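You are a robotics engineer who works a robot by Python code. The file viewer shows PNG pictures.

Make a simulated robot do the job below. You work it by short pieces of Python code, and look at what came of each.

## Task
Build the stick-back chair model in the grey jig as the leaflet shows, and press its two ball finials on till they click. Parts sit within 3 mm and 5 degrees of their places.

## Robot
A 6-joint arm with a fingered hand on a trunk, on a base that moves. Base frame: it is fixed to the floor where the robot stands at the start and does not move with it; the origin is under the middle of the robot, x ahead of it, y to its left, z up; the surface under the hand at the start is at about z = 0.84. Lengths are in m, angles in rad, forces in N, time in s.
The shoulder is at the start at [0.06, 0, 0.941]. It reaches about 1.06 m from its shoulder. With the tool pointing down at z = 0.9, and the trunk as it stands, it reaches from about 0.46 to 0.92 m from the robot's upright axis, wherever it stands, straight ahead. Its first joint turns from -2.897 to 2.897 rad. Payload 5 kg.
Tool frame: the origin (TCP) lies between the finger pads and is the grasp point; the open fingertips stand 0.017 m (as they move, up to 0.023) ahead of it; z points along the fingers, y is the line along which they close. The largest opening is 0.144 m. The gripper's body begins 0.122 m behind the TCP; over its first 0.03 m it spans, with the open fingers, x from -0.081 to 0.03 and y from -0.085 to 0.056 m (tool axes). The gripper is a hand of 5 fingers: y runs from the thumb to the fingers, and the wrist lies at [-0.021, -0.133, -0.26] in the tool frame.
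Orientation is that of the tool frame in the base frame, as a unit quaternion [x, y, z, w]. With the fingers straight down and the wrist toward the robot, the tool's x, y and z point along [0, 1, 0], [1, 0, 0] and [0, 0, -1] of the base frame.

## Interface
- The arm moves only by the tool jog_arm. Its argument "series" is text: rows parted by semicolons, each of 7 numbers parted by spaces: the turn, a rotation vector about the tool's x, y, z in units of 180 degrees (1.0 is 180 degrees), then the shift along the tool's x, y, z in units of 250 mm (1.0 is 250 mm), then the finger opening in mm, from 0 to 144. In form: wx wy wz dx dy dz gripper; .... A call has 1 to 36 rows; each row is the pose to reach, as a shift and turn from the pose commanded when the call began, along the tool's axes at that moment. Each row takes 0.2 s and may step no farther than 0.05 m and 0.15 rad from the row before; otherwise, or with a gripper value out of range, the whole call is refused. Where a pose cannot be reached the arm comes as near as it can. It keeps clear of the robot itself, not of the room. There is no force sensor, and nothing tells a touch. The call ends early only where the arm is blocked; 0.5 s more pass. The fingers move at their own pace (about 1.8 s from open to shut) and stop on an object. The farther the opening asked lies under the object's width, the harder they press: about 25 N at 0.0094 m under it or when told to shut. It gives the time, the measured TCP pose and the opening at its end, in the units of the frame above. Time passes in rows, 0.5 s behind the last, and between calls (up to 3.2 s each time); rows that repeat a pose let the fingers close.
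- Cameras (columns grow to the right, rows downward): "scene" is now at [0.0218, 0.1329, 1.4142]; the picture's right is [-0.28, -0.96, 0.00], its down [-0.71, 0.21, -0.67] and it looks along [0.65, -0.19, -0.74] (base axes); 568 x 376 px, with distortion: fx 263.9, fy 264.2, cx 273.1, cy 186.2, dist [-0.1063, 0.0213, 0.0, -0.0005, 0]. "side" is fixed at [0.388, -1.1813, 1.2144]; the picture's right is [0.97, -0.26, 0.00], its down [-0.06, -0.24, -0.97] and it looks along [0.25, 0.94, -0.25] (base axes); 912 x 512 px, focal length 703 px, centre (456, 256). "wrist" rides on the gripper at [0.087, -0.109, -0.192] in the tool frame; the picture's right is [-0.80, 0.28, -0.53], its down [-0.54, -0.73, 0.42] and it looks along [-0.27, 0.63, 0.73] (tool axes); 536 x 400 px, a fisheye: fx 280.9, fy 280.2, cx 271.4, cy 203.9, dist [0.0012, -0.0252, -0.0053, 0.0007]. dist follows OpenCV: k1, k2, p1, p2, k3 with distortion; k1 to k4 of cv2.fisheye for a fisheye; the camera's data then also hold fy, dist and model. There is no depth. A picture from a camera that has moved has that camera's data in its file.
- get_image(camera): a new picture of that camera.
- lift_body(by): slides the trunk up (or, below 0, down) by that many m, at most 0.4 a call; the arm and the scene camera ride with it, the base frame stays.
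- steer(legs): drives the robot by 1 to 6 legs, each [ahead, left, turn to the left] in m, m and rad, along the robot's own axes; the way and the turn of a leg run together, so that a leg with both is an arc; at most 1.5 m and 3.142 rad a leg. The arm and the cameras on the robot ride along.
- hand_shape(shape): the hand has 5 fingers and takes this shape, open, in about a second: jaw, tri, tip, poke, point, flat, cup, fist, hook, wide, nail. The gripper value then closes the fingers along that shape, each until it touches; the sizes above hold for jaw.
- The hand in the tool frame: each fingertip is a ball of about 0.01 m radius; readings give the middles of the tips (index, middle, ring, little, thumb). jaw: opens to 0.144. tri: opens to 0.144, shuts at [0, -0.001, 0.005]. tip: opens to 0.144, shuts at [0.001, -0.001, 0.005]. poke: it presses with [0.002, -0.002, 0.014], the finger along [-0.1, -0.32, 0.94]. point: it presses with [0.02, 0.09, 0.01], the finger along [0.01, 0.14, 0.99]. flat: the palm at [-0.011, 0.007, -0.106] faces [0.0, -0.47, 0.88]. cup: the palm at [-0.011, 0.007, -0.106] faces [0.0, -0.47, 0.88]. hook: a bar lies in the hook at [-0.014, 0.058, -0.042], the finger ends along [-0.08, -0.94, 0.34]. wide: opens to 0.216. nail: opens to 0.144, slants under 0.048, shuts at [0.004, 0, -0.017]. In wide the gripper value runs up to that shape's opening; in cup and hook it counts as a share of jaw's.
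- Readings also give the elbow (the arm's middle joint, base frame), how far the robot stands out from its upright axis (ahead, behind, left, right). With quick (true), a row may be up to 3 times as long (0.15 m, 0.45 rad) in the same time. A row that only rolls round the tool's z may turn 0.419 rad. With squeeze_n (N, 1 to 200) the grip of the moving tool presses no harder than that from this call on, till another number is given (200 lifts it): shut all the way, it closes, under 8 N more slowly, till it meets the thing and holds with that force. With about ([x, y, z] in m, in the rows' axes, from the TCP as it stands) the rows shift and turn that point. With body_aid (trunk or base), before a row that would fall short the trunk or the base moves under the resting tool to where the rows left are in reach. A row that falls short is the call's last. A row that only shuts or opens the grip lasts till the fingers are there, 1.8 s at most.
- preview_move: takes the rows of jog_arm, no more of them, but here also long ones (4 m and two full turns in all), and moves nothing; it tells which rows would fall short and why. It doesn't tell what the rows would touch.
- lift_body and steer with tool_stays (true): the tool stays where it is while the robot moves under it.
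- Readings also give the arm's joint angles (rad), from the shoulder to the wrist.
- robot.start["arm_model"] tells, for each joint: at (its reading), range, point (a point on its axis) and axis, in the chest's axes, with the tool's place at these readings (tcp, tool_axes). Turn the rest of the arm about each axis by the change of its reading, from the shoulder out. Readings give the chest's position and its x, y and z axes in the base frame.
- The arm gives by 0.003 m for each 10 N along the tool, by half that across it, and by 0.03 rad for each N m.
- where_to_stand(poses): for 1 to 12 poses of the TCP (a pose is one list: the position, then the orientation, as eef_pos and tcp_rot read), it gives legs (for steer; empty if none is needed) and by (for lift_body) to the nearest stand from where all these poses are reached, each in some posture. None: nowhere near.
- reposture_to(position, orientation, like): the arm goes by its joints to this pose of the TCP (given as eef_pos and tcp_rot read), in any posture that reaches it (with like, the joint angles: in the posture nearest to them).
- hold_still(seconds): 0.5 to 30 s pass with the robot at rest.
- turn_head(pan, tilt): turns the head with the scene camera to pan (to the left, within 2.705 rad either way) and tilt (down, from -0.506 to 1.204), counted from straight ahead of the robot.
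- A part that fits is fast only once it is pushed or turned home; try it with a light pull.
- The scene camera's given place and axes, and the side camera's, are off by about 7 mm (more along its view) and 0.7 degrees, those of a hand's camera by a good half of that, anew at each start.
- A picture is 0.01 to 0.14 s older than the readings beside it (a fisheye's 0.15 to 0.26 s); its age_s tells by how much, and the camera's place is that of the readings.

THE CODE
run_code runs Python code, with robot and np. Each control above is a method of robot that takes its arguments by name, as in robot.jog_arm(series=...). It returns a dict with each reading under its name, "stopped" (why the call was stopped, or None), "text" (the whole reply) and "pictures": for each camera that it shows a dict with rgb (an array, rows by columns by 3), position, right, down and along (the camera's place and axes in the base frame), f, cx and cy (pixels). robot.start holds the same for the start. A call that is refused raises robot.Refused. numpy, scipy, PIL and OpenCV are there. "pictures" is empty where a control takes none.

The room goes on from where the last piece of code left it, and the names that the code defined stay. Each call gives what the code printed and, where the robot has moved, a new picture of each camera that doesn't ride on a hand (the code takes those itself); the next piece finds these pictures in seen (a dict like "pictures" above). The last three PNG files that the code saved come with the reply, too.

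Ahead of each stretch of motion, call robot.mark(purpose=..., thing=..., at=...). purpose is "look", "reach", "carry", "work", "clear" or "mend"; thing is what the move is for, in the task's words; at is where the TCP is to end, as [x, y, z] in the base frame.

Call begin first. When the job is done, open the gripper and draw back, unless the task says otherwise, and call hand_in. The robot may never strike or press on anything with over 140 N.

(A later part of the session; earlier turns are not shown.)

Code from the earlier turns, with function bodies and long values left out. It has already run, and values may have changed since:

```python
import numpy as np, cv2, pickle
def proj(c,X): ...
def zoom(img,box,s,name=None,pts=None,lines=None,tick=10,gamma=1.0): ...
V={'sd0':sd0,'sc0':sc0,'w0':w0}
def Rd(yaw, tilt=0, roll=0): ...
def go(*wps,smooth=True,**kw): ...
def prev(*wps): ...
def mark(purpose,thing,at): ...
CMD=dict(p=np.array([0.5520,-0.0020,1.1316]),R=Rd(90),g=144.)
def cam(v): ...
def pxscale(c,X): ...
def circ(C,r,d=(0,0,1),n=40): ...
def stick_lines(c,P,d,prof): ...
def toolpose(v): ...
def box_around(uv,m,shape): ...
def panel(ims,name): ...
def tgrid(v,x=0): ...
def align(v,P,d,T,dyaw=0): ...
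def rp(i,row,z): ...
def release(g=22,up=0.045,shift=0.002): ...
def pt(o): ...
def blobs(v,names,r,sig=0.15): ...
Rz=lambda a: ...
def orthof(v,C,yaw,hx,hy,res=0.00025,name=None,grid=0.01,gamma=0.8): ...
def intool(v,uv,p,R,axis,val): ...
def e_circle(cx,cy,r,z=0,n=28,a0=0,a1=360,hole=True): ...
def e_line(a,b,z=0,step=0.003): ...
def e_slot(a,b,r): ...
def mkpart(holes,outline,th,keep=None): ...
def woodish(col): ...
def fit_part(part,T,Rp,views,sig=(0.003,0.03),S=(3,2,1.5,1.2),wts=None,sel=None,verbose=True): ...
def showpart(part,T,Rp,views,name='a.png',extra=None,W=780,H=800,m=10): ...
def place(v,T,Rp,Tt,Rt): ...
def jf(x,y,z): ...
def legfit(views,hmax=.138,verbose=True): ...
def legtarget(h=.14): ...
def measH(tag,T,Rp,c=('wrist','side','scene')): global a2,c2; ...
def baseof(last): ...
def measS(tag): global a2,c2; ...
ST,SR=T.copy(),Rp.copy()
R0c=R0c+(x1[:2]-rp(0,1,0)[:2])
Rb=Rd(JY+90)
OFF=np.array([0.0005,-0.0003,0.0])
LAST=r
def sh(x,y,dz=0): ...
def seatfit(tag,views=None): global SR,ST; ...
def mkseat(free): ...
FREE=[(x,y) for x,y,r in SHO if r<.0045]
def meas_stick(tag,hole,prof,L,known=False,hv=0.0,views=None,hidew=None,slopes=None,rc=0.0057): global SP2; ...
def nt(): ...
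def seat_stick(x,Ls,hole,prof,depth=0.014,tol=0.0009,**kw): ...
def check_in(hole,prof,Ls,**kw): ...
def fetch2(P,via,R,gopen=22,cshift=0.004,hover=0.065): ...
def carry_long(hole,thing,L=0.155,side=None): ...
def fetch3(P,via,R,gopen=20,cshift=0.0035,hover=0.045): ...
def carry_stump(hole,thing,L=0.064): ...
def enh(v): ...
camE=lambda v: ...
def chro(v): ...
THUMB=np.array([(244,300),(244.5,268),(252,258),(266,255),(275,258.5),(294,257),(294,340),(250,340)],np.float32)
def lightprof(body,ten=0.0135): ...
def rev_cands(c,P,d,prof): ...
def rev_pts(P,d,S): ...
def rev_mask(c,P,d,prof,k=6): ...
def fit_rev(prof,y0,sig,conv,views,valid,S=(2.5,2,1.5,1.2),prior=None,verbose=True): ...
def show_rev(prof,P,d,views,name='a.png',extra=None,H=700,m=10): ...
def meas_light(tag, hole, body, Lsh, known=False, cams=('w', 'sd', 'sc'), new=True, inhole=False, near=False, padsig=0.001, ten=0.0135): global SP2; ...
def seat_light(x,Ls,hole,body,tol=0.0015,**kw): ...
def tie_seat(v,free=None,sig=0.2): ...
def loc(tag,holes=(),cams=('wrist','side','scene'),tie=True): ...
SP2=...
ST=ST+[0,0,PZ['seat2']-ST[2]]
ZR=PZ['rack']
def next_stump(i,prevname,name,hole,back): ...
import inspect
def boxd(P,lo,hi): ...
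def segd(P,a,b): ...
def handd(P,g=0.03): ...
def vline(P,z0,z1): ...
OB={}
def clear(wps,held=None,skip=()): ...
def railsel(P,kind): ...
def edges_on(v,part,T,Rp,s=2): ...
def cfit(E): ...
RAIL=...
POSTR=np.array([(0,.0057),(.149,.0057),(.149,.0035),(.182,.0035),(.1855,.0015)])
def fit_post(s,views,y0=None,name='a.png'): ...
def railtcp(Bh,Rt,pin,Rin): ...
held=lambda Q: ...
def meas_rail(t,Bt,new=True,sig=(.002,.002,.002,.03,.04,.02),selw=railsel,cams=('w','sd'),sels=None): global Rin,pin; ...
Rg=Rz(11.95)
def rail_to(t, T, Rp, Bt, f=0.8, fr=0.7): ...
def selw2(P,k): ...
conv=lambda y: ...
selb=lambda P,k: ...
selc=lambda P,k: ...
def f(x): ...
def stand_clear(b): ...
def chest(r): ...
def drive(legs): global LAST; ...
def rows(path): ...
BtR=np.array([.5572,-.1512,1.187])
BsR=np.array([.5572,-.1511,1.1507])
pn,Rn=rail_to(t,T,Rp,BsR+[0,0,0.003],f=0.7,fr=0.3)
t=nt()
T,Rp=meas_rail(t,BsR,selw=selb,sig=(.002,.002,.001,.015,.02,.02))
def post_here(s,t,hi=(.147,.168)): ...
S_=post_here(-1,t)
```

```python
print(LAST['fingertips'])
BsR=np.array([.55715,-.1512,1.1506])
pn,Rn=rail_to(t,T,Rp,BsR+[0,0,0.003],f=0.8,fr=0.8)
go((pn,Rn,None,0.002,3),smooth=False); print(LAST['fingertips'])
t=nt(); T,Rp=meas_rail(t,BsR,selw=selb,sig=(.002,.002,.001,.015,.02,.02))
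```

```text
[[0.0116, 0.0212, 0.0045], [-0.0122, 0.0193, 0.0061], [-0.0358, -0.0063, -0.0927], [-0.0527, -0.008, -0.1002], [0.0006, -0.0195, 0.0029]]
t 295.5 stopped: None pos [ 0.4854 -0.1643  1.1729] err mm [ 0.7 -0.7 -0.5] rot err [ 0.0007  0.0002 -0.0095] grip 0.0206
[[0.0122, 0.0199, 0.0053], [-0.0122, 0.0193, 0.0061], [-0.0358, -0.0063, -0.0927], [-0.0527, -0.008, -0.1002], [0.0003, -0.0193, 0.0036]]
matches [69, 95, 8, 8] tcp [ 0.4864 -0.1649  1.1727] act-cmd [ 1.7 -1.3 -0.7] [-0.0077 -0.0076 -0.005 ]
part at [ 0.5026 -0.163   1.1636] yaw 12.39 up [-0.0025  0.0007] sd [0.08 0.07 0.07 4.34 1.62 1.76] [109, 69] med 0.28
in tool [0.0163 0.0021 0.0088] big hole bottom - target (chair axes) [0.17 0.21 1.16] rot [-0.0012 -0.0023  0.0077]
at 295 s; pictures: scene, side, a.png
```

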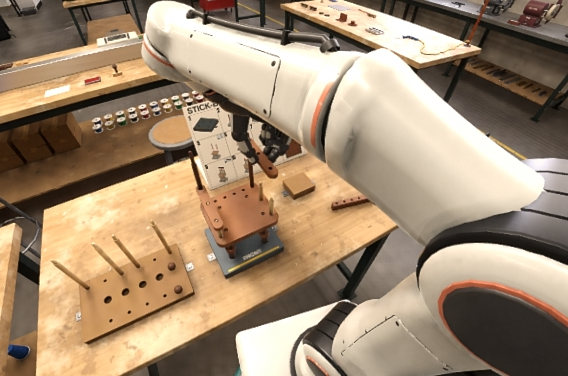

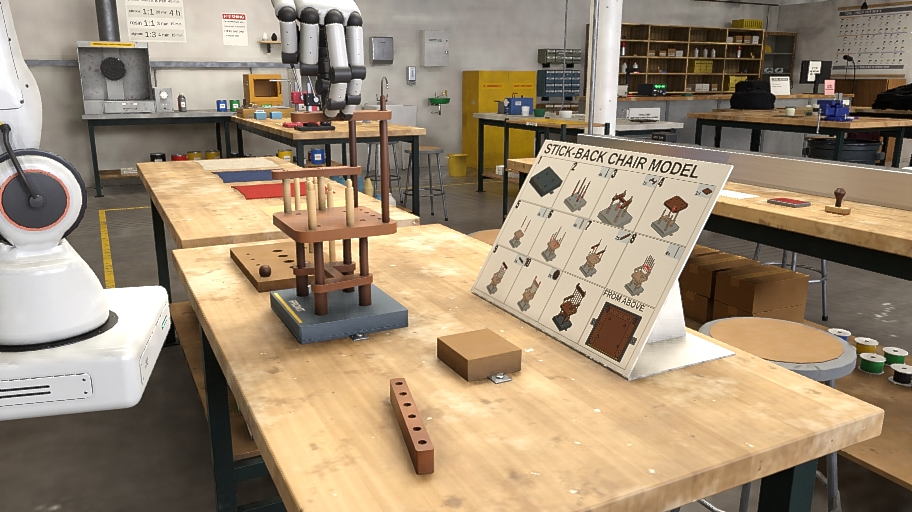

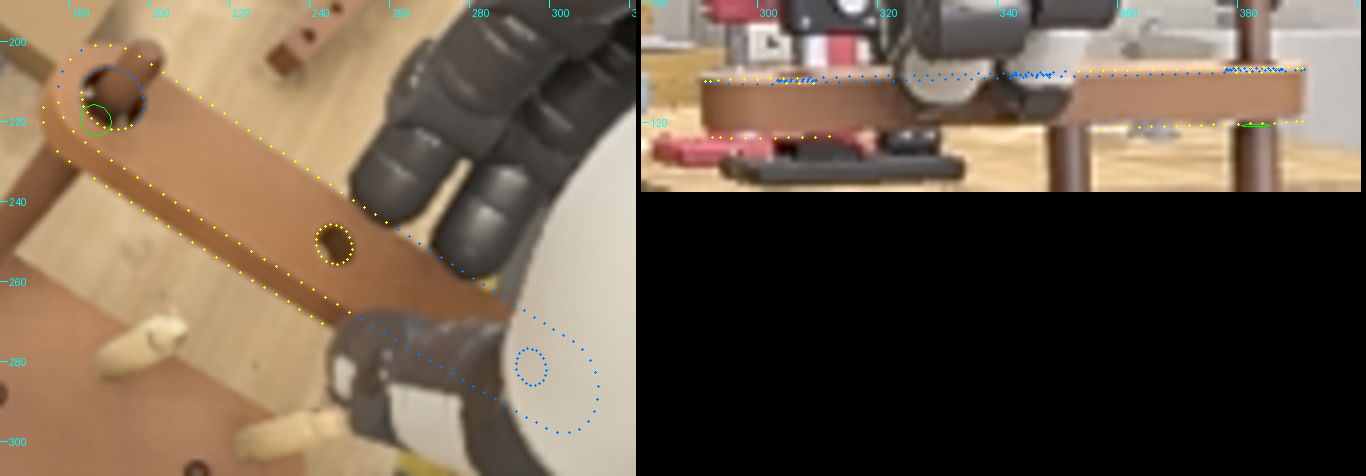

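```python
go((CMD['p']+[0,0,-0.003],None,None,0.002),(CMD['p']+[0,0,-0.007],None,None,0.002),smooth=False,squeeze_n=8)
t=nt(); T,Rp=meas_rail(t,BsR,selw=selc,sig=(.002,.002,.002,.015,.04,.02))
Bh=T+Rp@[.056,0,-.012]
if Bh[2]<BsR[2]-0.0035 and abs(Rp[2,0])<0.04:
    Bq=sh(.063,-.07,.055+.014+.003)+[-.0003,0,0]
    pn,Rn=rail_to(t,T,Rp,Bq,f=0.6,fr=0.5)
    go((np.r_[pn[:2],CMD['p'][2]-0.006],Rn,None,0.004,2),(pn+[0,0,0.006],None,None,0.01),(pn,None,None,0.004),smooth=False)
    t=nt(); T,Rp=meas_rail(t,Bq,selw=selc,sig=(.002,.002,.002,.015,.04,.02))
    for x_ in (0,-.056): print(np.round(SR.T@(T+Rp@[x_,0,-.012]-sh(.007+x_,-.07,.069))*1000,2))
    zoom(V['sd'+t]['rgb'],(290,150,400,230),10,'b.png',tick=10,pts=proj(cam('sd'+t),np.array([T+Rp@[x_,0,-.012] for x_ in (0,-.056)]+[sh(.007+x_,-.07,.069) for x_ in (0,-.056)])))
```

```text
t 296.6 stopped: None pos [ 0.4852 -0.1639  1.1677] err mm [ 0.5 -0.3  1.3] rot err [ 0.0027  0.0004 -0.0075] grip 0.0197
matches [72, 95, 8, 8] tcp [ 0.4856 -0.1649  1.1659] act-cmd [ 0.9 -1.3 -0.4] [ 0.0021 -0.0007 -0.0097]
part at [ 0.5018 -0.1626  1.1571] yaw 10.98 up [0.0198 0.0132] sd [0.1  0.07 0.07 4.67 1.46 1.92] [98, 60] med 0.22
in tool [0.0164 0.0017 0.0084] big hole bottom - target (chair axes) [-0.78 -0.76 -6.68] rot [-0.009   0.0221 -0.0167]
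t 298.9 stopped: None pos [ 0.4867 -0.1642  1.0956] err mm [ 1.6 -0.5  0.5] rot err [-0.0004 -0.0015 -0.0082] grip 0.0204
matches [63, 92, 8, 8] tcp [ 0.4869 -0.1662  1.0956] act-cmd [ 1.9 -2.6  0.5] [ 0.0003 -0.0008 -0.0097]
part at [ 0.5031 -0.1638  1.0872] yaw 11.48 up [ 0.0251 -0.0222] sd [0.09 0.07 0.08 5.19 1.61 1.93] [95, 60] med 0.21
in tool [0.0163 0.0017 0.0083] big hole bottom - target (chair axes) [ 0.02 -1.44  0.61] rot [ 0.0268  0.02   -0.0085]
[-0.26 -0.9   4.64]
[-0.25 -0.43  5.68]
at 299 s; pictures: scene, side, a.png, b.png
```

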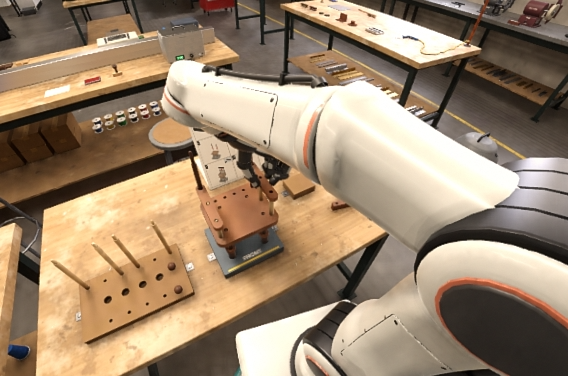

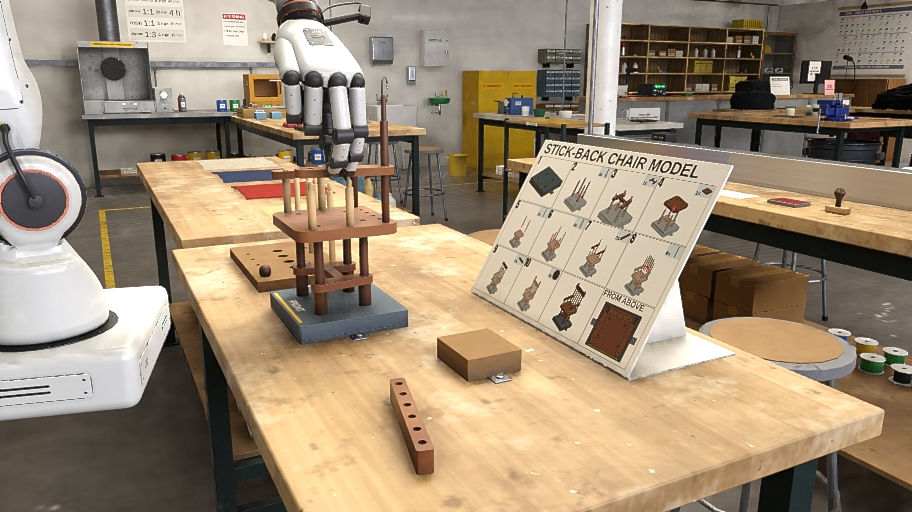

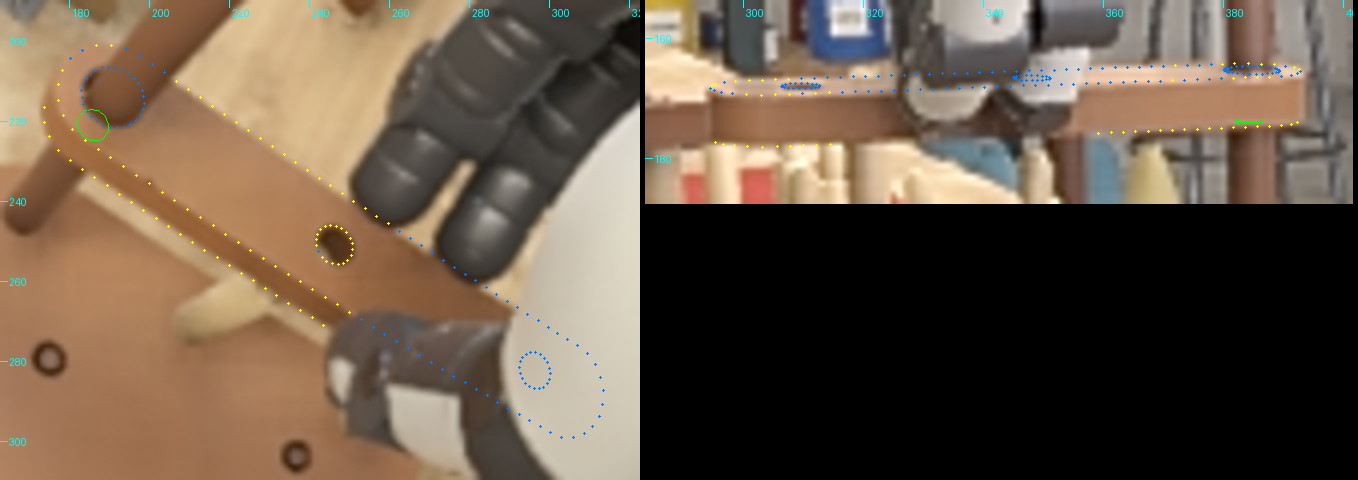

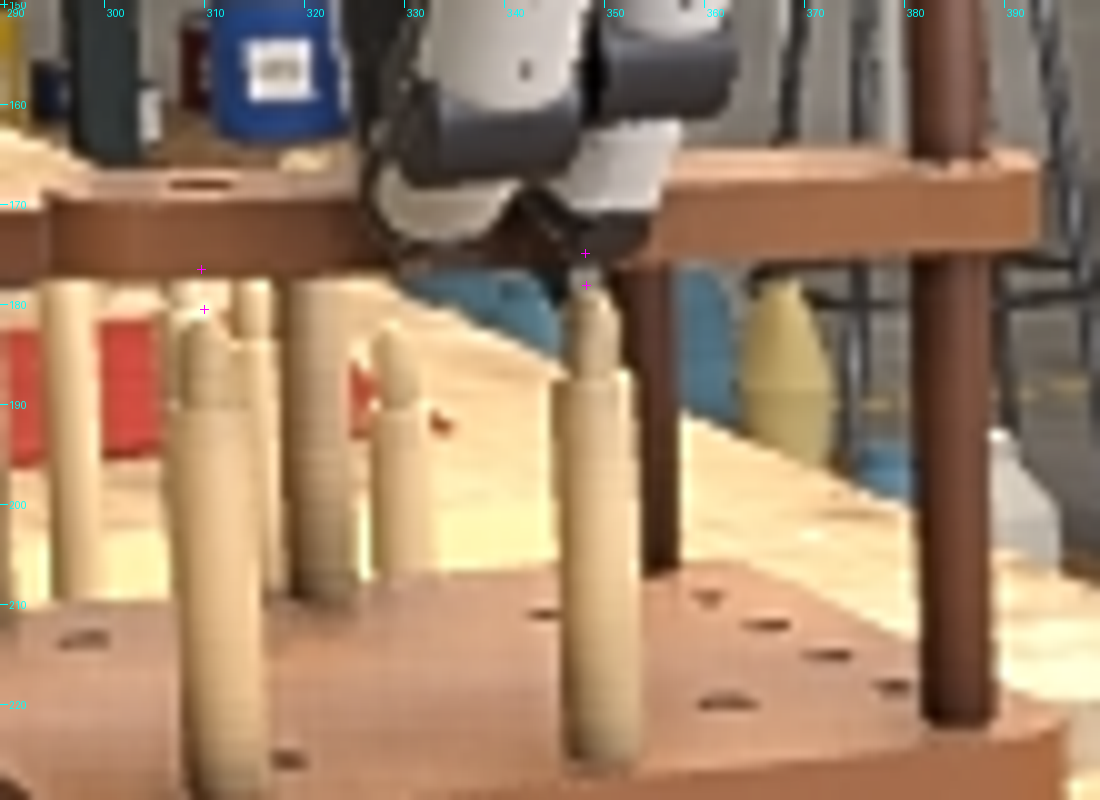

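```python
q=CMD['p']+SR@[.0003,.0006,0]
go((q+[0,0,-0.003],None,None,0.003),(q+[0,0,-0.009],None,None,0.003),(q+[0,0,-0.0182],None,None,0.004),smooth=False)
Bq=sh(.063,-.07,.055)
t=nt(); T,Rp=meas_rail(t,Bq,selw=selc,sig=(.002,.002,.002,.015,.04,.02))
for x_ in (0,-.056): print(np.round(SR.T@(T+Rp@[x_,0,-.012]-sh(.007+x_,-.07,.055))*1000,2))
zoom(V['sd'+t]['rgb'],(290,150,400,230),10,'b.png',tick=10)
```

```text
t 300.6 stopped: None pos [ 0.4862 -0.1644  1.0767] err mm [ 1.  -1.4 -0.2] rot err [-0.0004 -0.0015 -0.0082] grip 0.0204
matches [58, 90, 8, 8] tcp [ 0.4864 -0.1645  1.0763] act-cmd [ 1.1 -1.5 -0.6] [ 0.0005 -0.0018 -0.0091]
part at [ 0.5027 -0.1607  1.0696] yaw 12.56 up [ 0.0035 -0.0235] sd [0.09 0.08 0.09 6.25 1.98 2.03] [94, 45] med 0.19
in tool [0.0168 0.0004 0.0066] big hole bottom - target (chair axes) [0.25 2.7  1.22] rot [ 0.0237 -0.0016  0.0106]
[0.25 2.11 1.04]
[0.25 1.52 0.86]
at 301 s; pictures: scene, side, a.png, b.png
```

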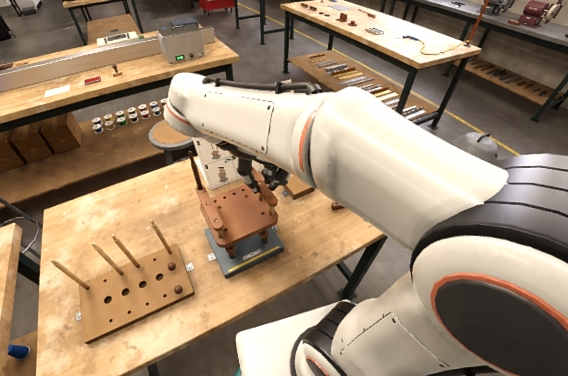

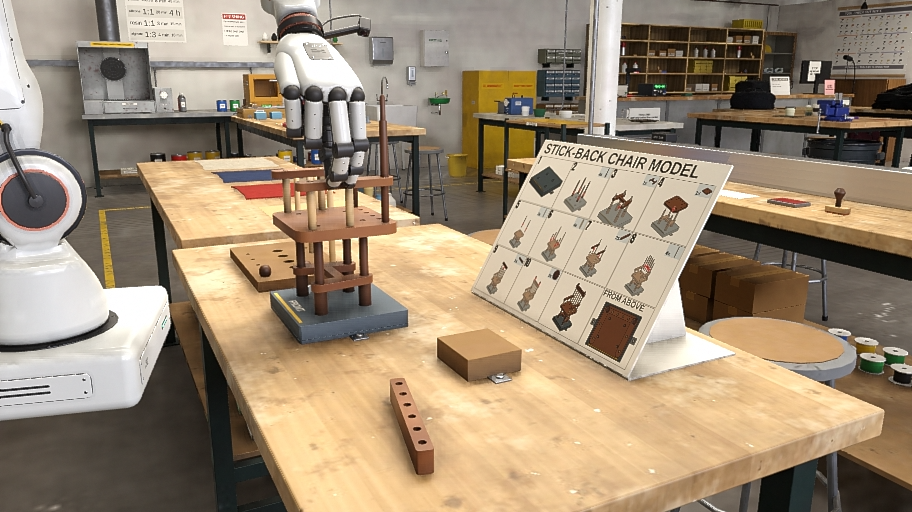

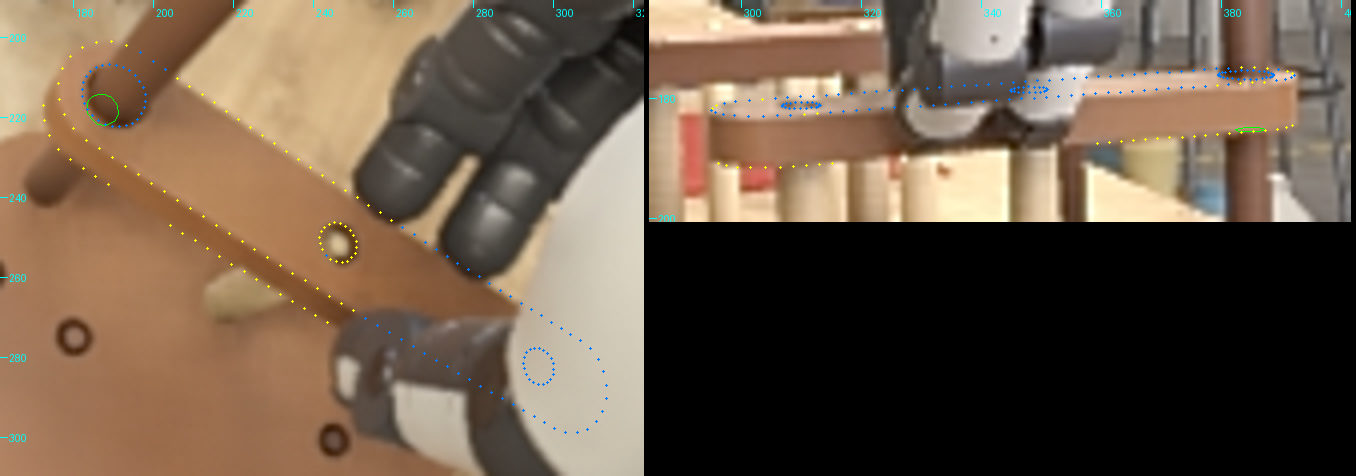

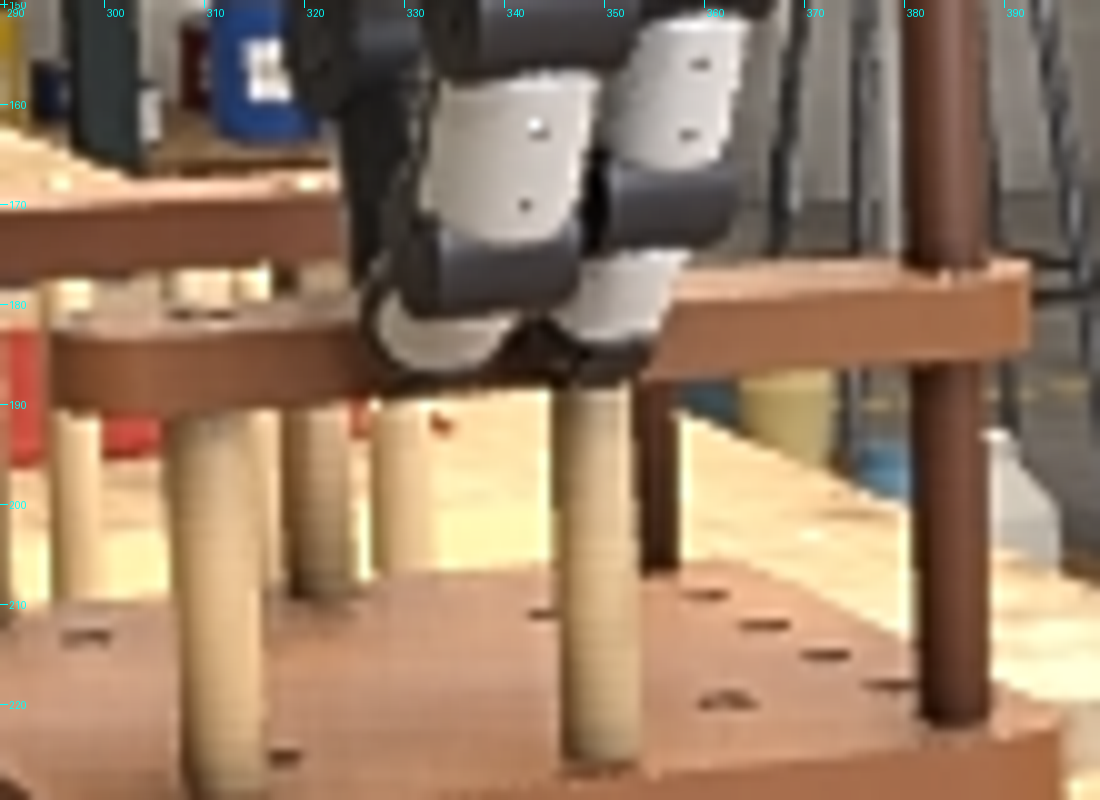

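```python
p0=CMD['p']+SR@[0,-.001,-.0005]
mark('clear','arm rail',p0+[0,0,0.05])
go((p0,None,26,0.01,2),(p0,None,36,0.01,2),(p0+[0,0,0.05]+SR@[-.008,0,0],None,36,0.015))
t=nt(); p,R=loc(t)
T,Rp=fit_part(RAIL,sh(.007,-.07,.067),Rg,['w'+t,'sd'+t],sig=(.002,.002,.002,.015,.02,.02),sel={'w'+t:lambda P,k:(P[:,0]>-0.03)&~((k==0)),'sd'+t:lambda P,k:k>0})
print(np.round(SR.T@(T-sh(.007,-.07,.067))*1000,2)); showpart(RAIL,T,Rp,['w'+t,'sd'+t],'a.png')
zoom(V['sd'+t]['rgb'],(262,80,412,240),6,'b.png',tick=10)
OB['railR']=np.array([sh(x_,-.07,.062) for x_ in np.linspace(-.07,.075,15)])
print(FREE, np.round(SR.T@(rp(-1,1,1)-ST),3))
```

```text
t 303.6 stopped: None pos [ 0.478  -0.1651  1.1278] err mm [0.4 0.6 1.4] rot err [-0.0004 -0.0015 -0.0082] grip 0.0355
matches [71, 88, 8, 8] tcp [ 0.4783 -0.1658  1.1247] act-cmd [ 0.7 -0.1 -1.8] [ 0.0009 -0.0028 -0.0093]
part at [ 0.5032 -0.1616  1.0693] yaw 12.35 up [-0.0088  0.0244] sd [0.13 0.06 0.07 5.07 1.63 1.6 ] [93, 80] med 0.19
[0.52 0.89 0.76]
[(0.063, 0.042), (0.063, 0.014), (0.063, -0.014), (0.063, -0.042)] [ 0.053  0.199 -0.002]
at 304 s; pictures: scene, side, a.png, b.png
```

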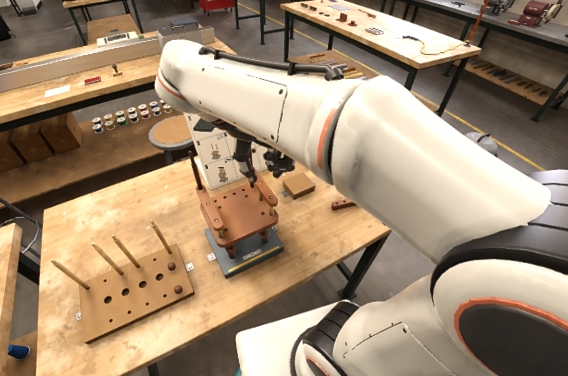

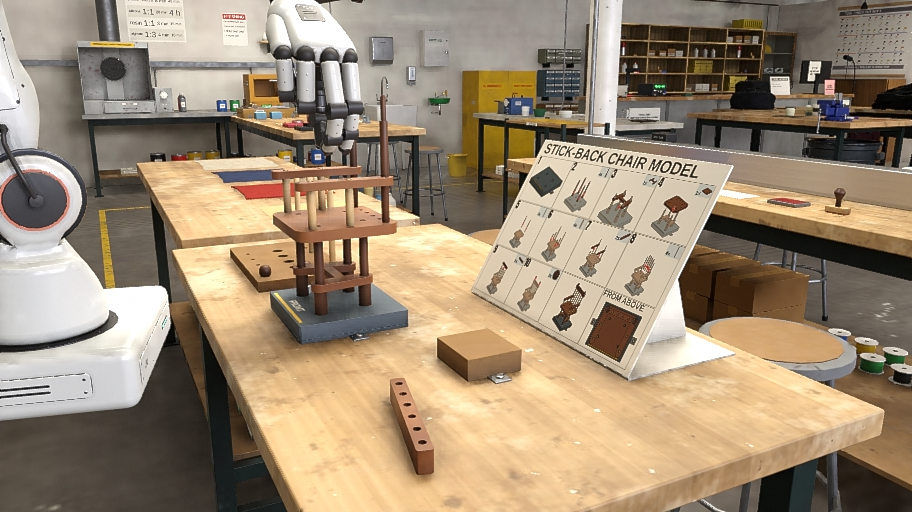

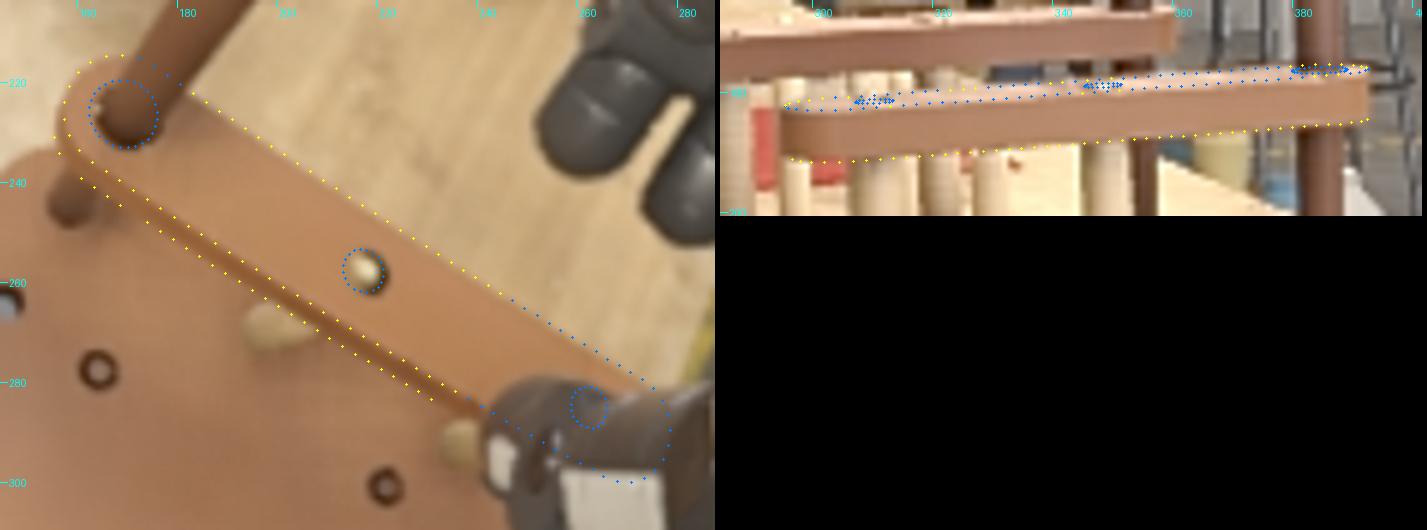

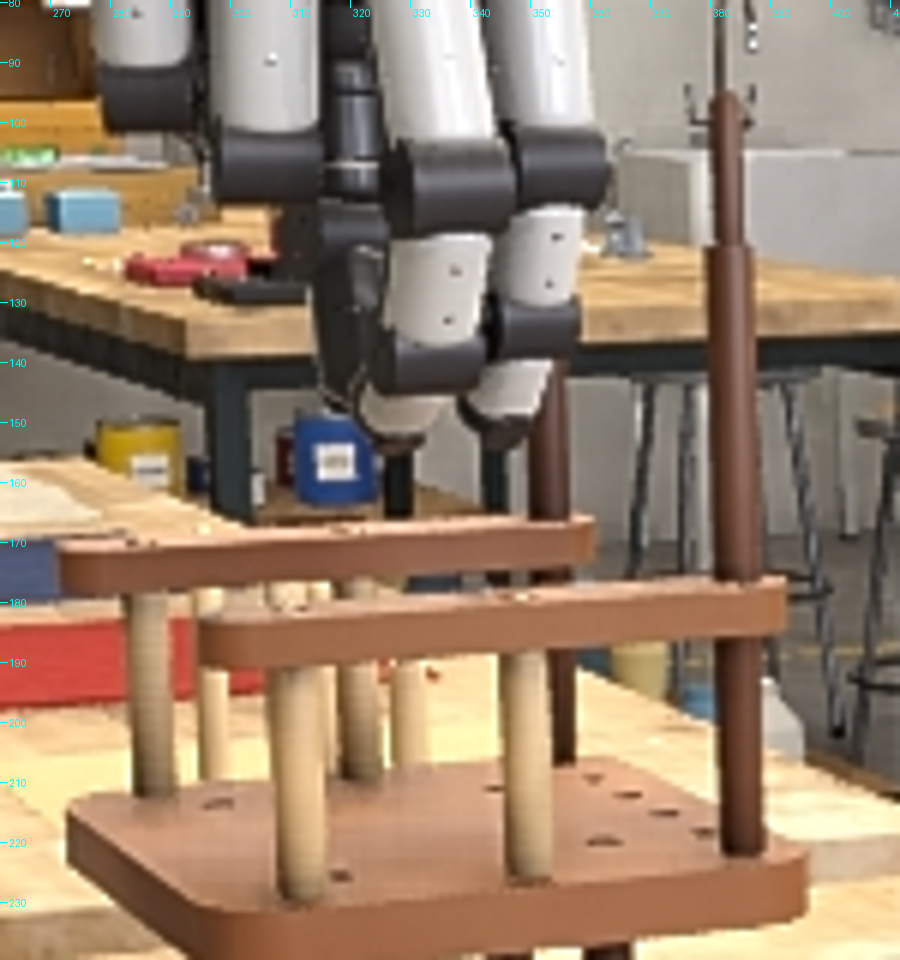

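```python
P=rp(-1,1,1.004)
via=[((0.44,-0.04,1.14),Rd(32),28,0.04),((0.445,0.075,1.125),Rd(72),24,0.04)]
g=P+OFF-Rb[:,1]*0.002
w=via+[(g+[0,0,0.085],Rb,22,0.04),(g+[0,0,0.035],Rb,22,0.018),(g,Rb,22,0.012)]
clear(w,skip=('sp-1',)); prev(*w)
```

```text
22 rows; clearance mm {'sp1': (-6, 17), 'post1': (-2, 7), 'sp2': (6, 17), 'st-17': (30, 0), 'st-1-49': (31, 0), 'post-1': (31, 3)}
22 every row is in reach
fingertips at the last pose, as now bent (base frame): [[0.518, 0.127, 0.998], [0.523, 0.102, 0.998], [0.49, 0.072, 1.083], [0.492, 0.055, 1.092], [0.464, 0.103, 1.0]]
at 304 s; pictures: scene, side
```

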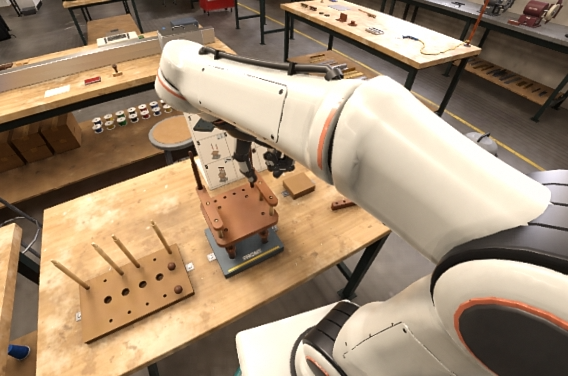

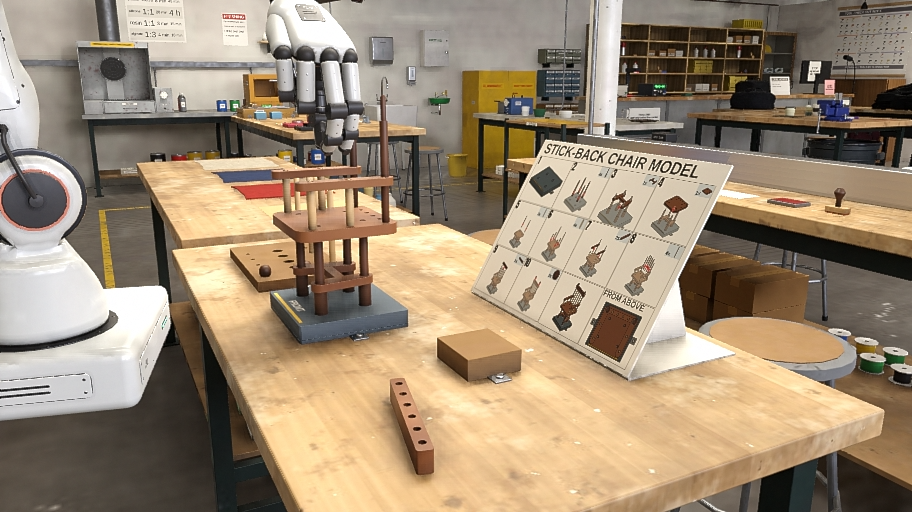

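```python
import types
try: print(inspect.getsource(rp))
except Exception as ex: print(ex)
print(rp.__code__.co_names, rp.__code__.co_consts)
for i in (-1,1,2,4): print(rp(i,1,1.023),OB['sp%d'%i][-1])
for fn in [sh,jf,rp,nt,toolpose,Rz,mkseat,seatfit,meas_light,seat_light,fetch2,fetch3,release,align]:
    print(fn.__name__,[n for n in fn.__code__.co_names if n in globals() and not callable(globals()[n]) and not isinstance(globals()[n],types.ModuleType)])
```

```text
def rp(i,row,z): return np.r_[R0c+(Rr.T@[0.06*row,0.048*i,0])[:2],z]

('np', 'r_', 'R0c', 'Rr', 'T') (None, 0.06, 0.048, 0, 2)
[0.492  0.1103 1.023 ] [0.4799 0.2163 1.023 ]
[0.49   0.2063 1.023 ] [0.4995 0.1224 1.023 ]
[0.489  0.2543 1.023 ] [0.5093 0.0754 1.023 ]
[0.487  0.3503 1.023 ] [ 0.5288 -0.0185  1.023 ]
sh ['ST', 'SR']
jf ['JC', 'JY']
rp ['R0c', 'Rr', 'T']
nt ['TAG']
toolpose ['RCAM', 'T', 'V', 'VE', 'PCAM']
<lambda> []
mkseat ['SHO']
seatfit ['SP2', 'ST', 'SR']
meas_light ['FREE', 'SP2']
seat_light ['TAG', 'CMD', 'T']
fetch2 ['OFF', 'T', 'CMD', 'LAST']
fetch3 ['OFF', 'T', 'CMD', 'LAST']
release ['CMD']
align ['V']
at 304 s; pictures: none, as the robot has not moved
```

```python
RACKR=Rz(np.degrees(np.arctan2(0.4994-0.4511,0.3572-0.1222))); RACK0=np.array(R0c,float).copy()
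def rp(i,row,z): return np.r_[RACK0[:2]+(RACKR@[0.06*row,0.048*i,0])[:2],z]
for i in(-1,1,2,4): OB['sp%d'%i]=vline(rp(i,1,1),.86,1.023); print(rp(i,1,1.023))
SPR=lightprof(.150)
ims=[]
for v in ['sc'+t,'w78','w87']:
    c=cam(v); L=[]
    for i in(-1,1,2,4): L+=stick_lines(c,rp(i,1,ZR),(0,0,1),[(0,.15,.0057),(.15,.164,.0035)])
    bx=box_around(np.concatenate(L),8,V[v]['rgb'].shape)
    if bx[2]>bx[0] and bx[3]>bx[1]: ims.append(zoom(V[v]['rgb'],bx,int(min(700/(bx[3]-bx[1]),700/(bx[2]-bx[0]))),lines=L,tick=20))
panel(ims,'a.png')
P=rp(-1,1,1.004)
via=[((0.43,-0.04,1.14),Rd(25),28,0.04),((0.43,0.08,1.125),Rd(62),24,0.04)]
g=P+OFF-Rb[:,1]*0.002
w=via+[(g+[0,0,0.085],Rb,22,0.04),(g+[0,0,0.035],Rb,22,0.018),(g,Rb,22,0.012)]
clear(w,skip=('sp-1',)); prev(*w)
```

```text
[0.4994 0.1222 1.023 ]
[0.4801 0.2162 1.023 ]
[0.4704 0.2632 1.023 ]
[0.4511 0.3572 1.023 ]
23 rows; clearance mm {'post1': (11, 12), 'st-17': (30, 0), 'st-1-49': (31, 0), 'st17': (34, 8), 'railR': (36, 0), 'st1-49': (39, 6)}
23 every row is in reach
fingertips at the last pose, as now bent (base frame): [[0.526, 0.139, 0.998], [0.531, 0.114, 0.998], [0.498, 0.084, 1.083], [0.499, 0.067, 1.092], [0.471, 0.114, 1.0]]
at 304 s; pictures: scene, side, a.png
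```

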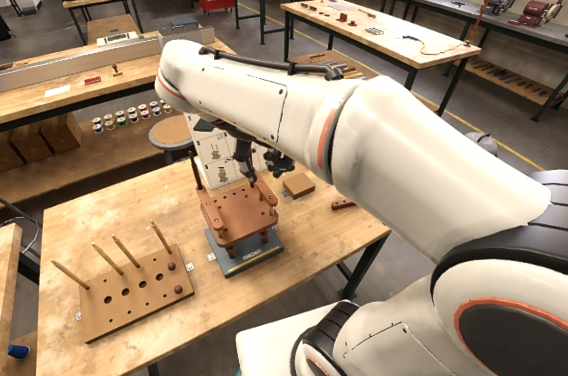

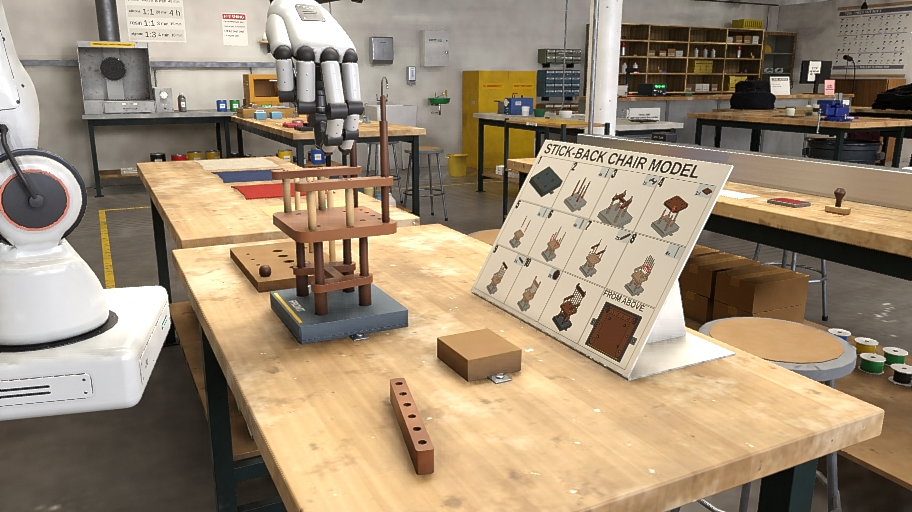

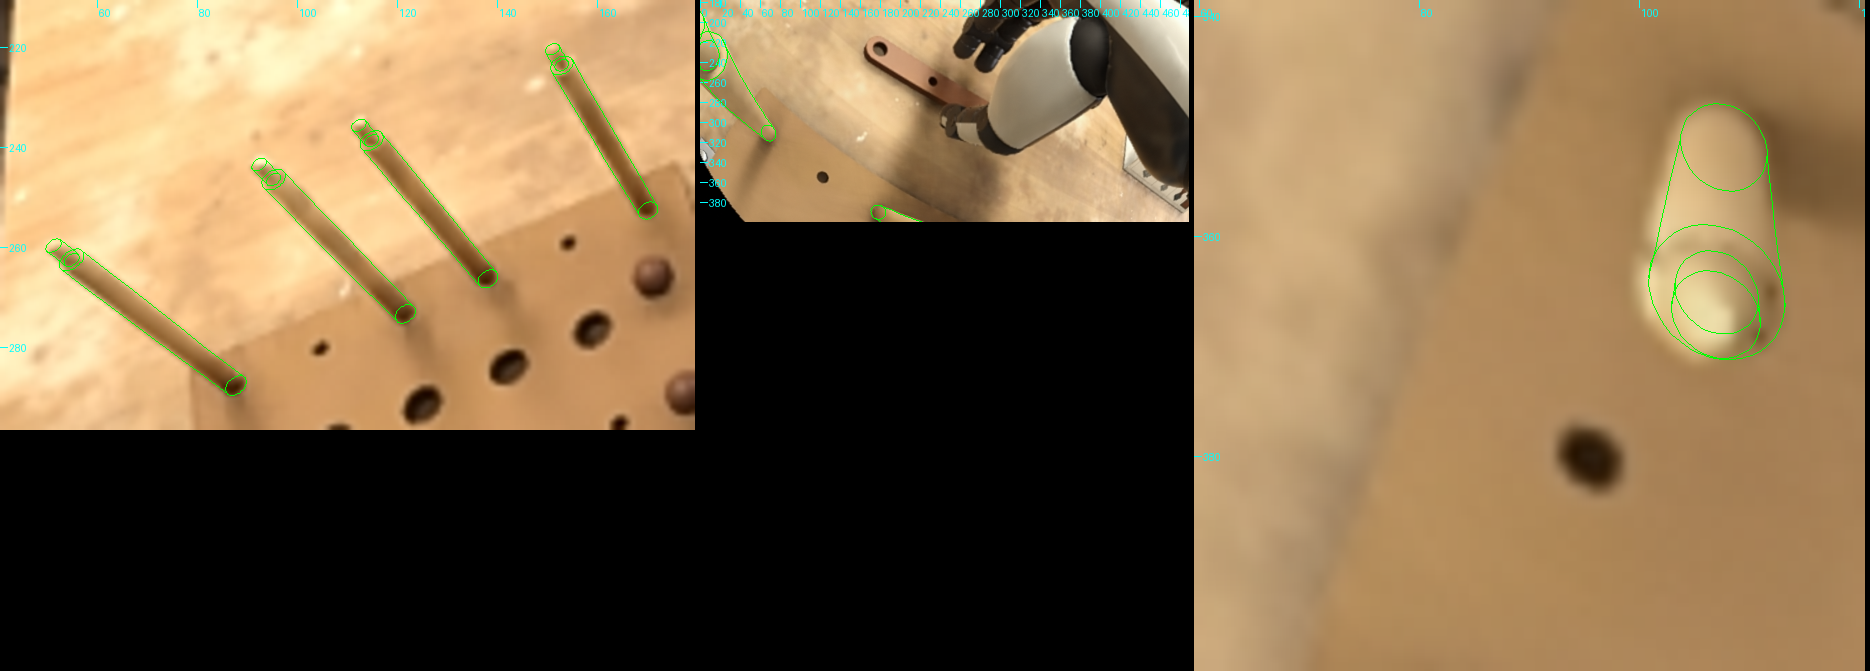

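```python
via=[((0.43,-0.035,1.14),Rd(24),28,0.04),((0.432,0.105,1.125),Rd(62),24,0.04)]
clear(via+w[2:],skip=('sp-1',))
mark('reach','spindle',P)
OB.pop('sp-1')
fetch2(P,via,Rb)
t=nt(); p,R=loc(t); print(R.T@(P-p))
zoom(V['w'+t]['rgb'],(150,190,320,340),6,'a.png',tick=20,gamma=.8,lines=stick_lines(cam('w'+t),rp(-1,1,ZR),(0,0,1),[(0,.15,.0057),(.15,.164,.0035)]))
```

```text
24 rows; clearance mm {'post1': (13, 7), 'st-17': (30, 0), 'st-1-49': (31, 0), 'st17': (36, 8), 'railR': (36, 0), 'st1-49': (40, 3)}
t 309.1 stopped: None pos [0.5019 0.1201 1.0054] err mm [ 3.9 -1.3  1.4] rot err [-0.0041 -0.0018 -0.0086] grip 0.0247
matches [39] tcp [0.5012 0.1204 1.0034] act-cmd [ 3.2 -1.1 -0.6] [-0.0017 -0.0009 -0.0084]
stick in tool [ 0.0021 -0.0014 -0.0006]
t 311.4 stopped: None pos [0.4965 0.1209 1.0032] err mm [ 3.1 -1.3 -0.8] rot err [-0.0041 -0.0018 -0.0086] grip 0.0065
[[0.0117, 0.0103, 0.005], [-0.0111, 0.0119, 0.0054], [-0.0357, -0.0098, -0.0899], [-0.0505, -0.0099, -0.0969], [0.0011, -0.0118, 0.0029]]
gap 0.0229
matches [40, 42] tcp [0.4962 0.1212 1.0029] act-cmd [ 2.7 -1.  -1.1] [-0.0021 -0.0004 -0.0083]
[ 0.0003  0.0034 -0.0011]
at 311 s; pictures: scene, side, a.png
```

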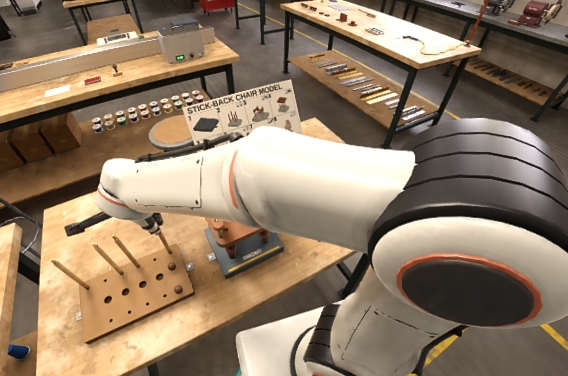

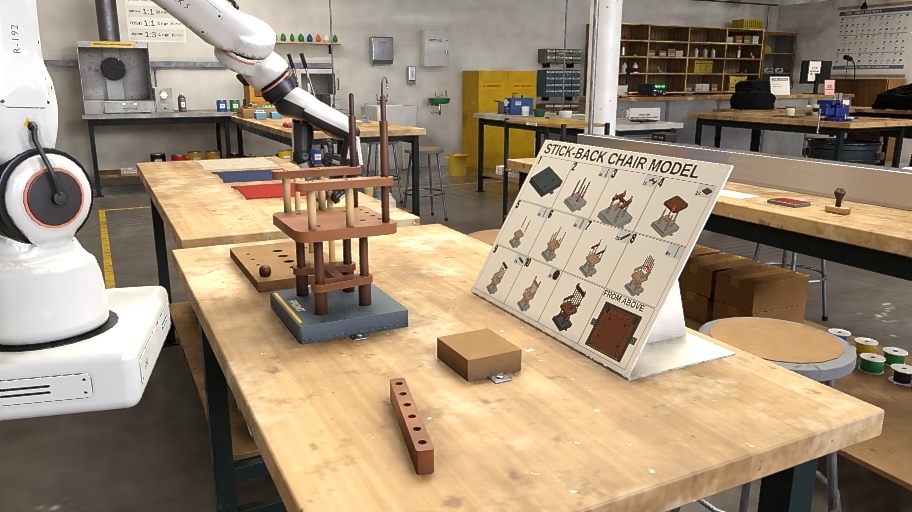

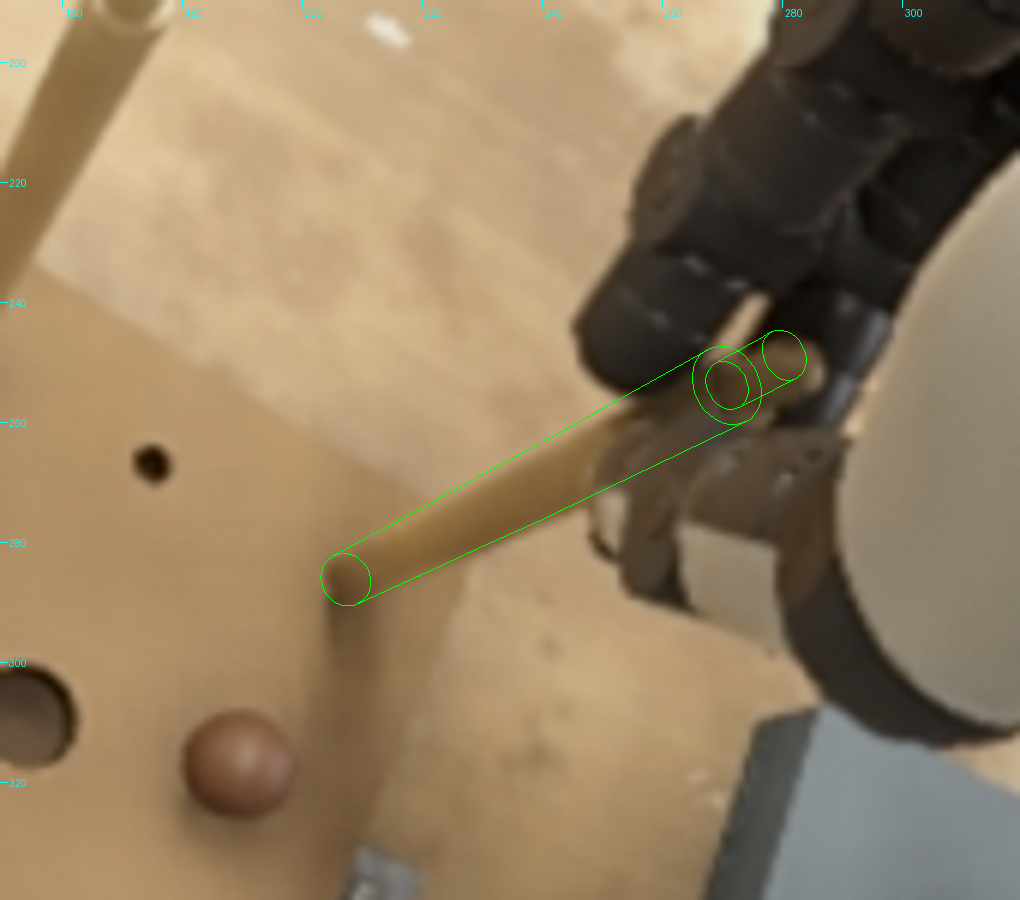

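```python
OFF=np.array([-.0018,.0008,0])
def carry_sp(hole):
    e=CMD['R'][:,1]; h=sh(*hole,.232)-e*0.0033+OFF; p0=CMD['p'].copy(); c0=SR.T@(p0-ST)
    mark('carry','spindle',sh(*hole,.144))
    w=[(p0+[0,0,0.02],None,None,0.007),(sh(c0[0]+.018,c0[1]-.01,.15),None,None,0.035),(sh(.10,min(c0[1]-.04,.16),.225),None,None,0.035),(sh(.10,hole[1]+.022,.236),None,None,0.035),(h,None,None,0.015)]
    clear(w,lambda Q:segd(Q,(0,.003,0),(0,.003,.16))-.006); go(*w)
hole=(.063,-.042); Ls=.1442
carry_sp(hole)
def meas_sp(tag,hole,Lsh,new=True,y0=None,rng=0.015,inhole=False,cams=('w','sd'),zs=.0008,others=None):
    global SP2
    p,R=loc(tag) if new else toolpose('w'+tag)
    H=sh(*hole); prof=SPR; ten=.0135
    vs=[{'w':chro,'sd':enh,'sc':enh}[c](c+tag) for c in cams]; top=p+R@[0,.003,.005]
    def conv(y): return y[:3],np.r_[(top[:2]+y[3:5]-y[:2])/(top[2]-y[2]),1]
    def valid(v,h,uv):
        ok=h>(0.001 if inhole else -1)
        if v[0]=='w': ok&=((h<Lsh-.022)|(h>Lsh+.006))&np.array([cv2.pointPolygonTest(THUMB,(float(a),float(b)),False)<0 for a,b in uv])
        else: ok&=h<Lsh-(.024 if v[1]=='d' else .034)
        if v[0]=='w' or v[1]=='c': ok&=np.linalg.norm(uv-proj(camE(v),H),axis=1)>(pxscale(camE(v),H)[0]*4.2+0.7)*(not inhole)
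        return ok
    sg=[.012,.012,zs,.0012,.0012]; z=p[2]-Lsh; c0=top[:2] if y0 is None else np.asarray(y0)[:2]; pr=[*c0,z,0,0]; cand=[]
    ks=np.arange(-rng,rng+1e-6,0.005) if rng>=0.005 else (-rng,0,rng)
    for s in [(a,b) for a in ks for b in ks]:
        try: y,sc=fit_rev(prof,[*(c0+s),z,0,0],sg,conv,vs,valid,S=(2.5,1.5),prior=pr,verbose=False); cand.append((sc,y))
        except Exception as ex: pass
    cand.sort(key=lambda a:-a[0]); print([(int(sc),np.round((y[:2]-top[:2])*1000,1).tolist()) for sc,y in cand[:5]])
    y,sc=fit_rev(prof,cand[0][1],sg,conv,vs,valid,S=(1.5,1.2),prior=pr); P,d=conv(y); x=np.r_[P-ten*d,d[:2],0]
    print('score %.0f'%sc,'pad off',y[3:5],'slope',x[3:5],'tip - hole',np.round((x[:3]-H)*1000,2),'Lsh %.4f'%(p[2]-P[2]))
    show_rev(prof,P,d,vs,'b.png' if inhole else 'a.png',extra=[circ(H,.0042)]); return x,p[2]-P[2],H
t=nt(); x,L2,H=meas_sp(t,hole,Ls)
```

```text
22 rows; clearance mm {'hpost-1': (16, 21), 'hrailL': (17, 13), 'hrailR': (18, 21), 'post1': (18, 12), 'post-1': (21, 21), 'hpost1': (28, 13)}
t 316.3 stopped: None pos [ 0.5488 -0.1256  1.2339] err mm [ 1.7 -1.9  0.4] rot err [-0.0025 -0.0031 -0.0086] grip 0.0033
matches [91, 104, 8, 8] tcp [ 0.549  -0.1248  1.2329] act-cmd [ 1.9 -1.2 -0.6] [ 0.0007 -0.0022 -0.0076]
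[(136, [-4.0, -10.8]), (133, [-4.5, -14.4]), (131, [0.5, 16.1]), (129, [-2.7, -2.4]), (127, [-3.4, -9.5])]
sd [0.08 0.13 0.15 0.1  0.1 ] [73, 192] med 0.37
score 147 pad off [ 0.0006 -0.0028] slope [0.0332 0.0616] tip - hole [ -4.19 -12.84  76.08] Lsh 0.1418
at 316 s; pictures: scene, side, a.png
```

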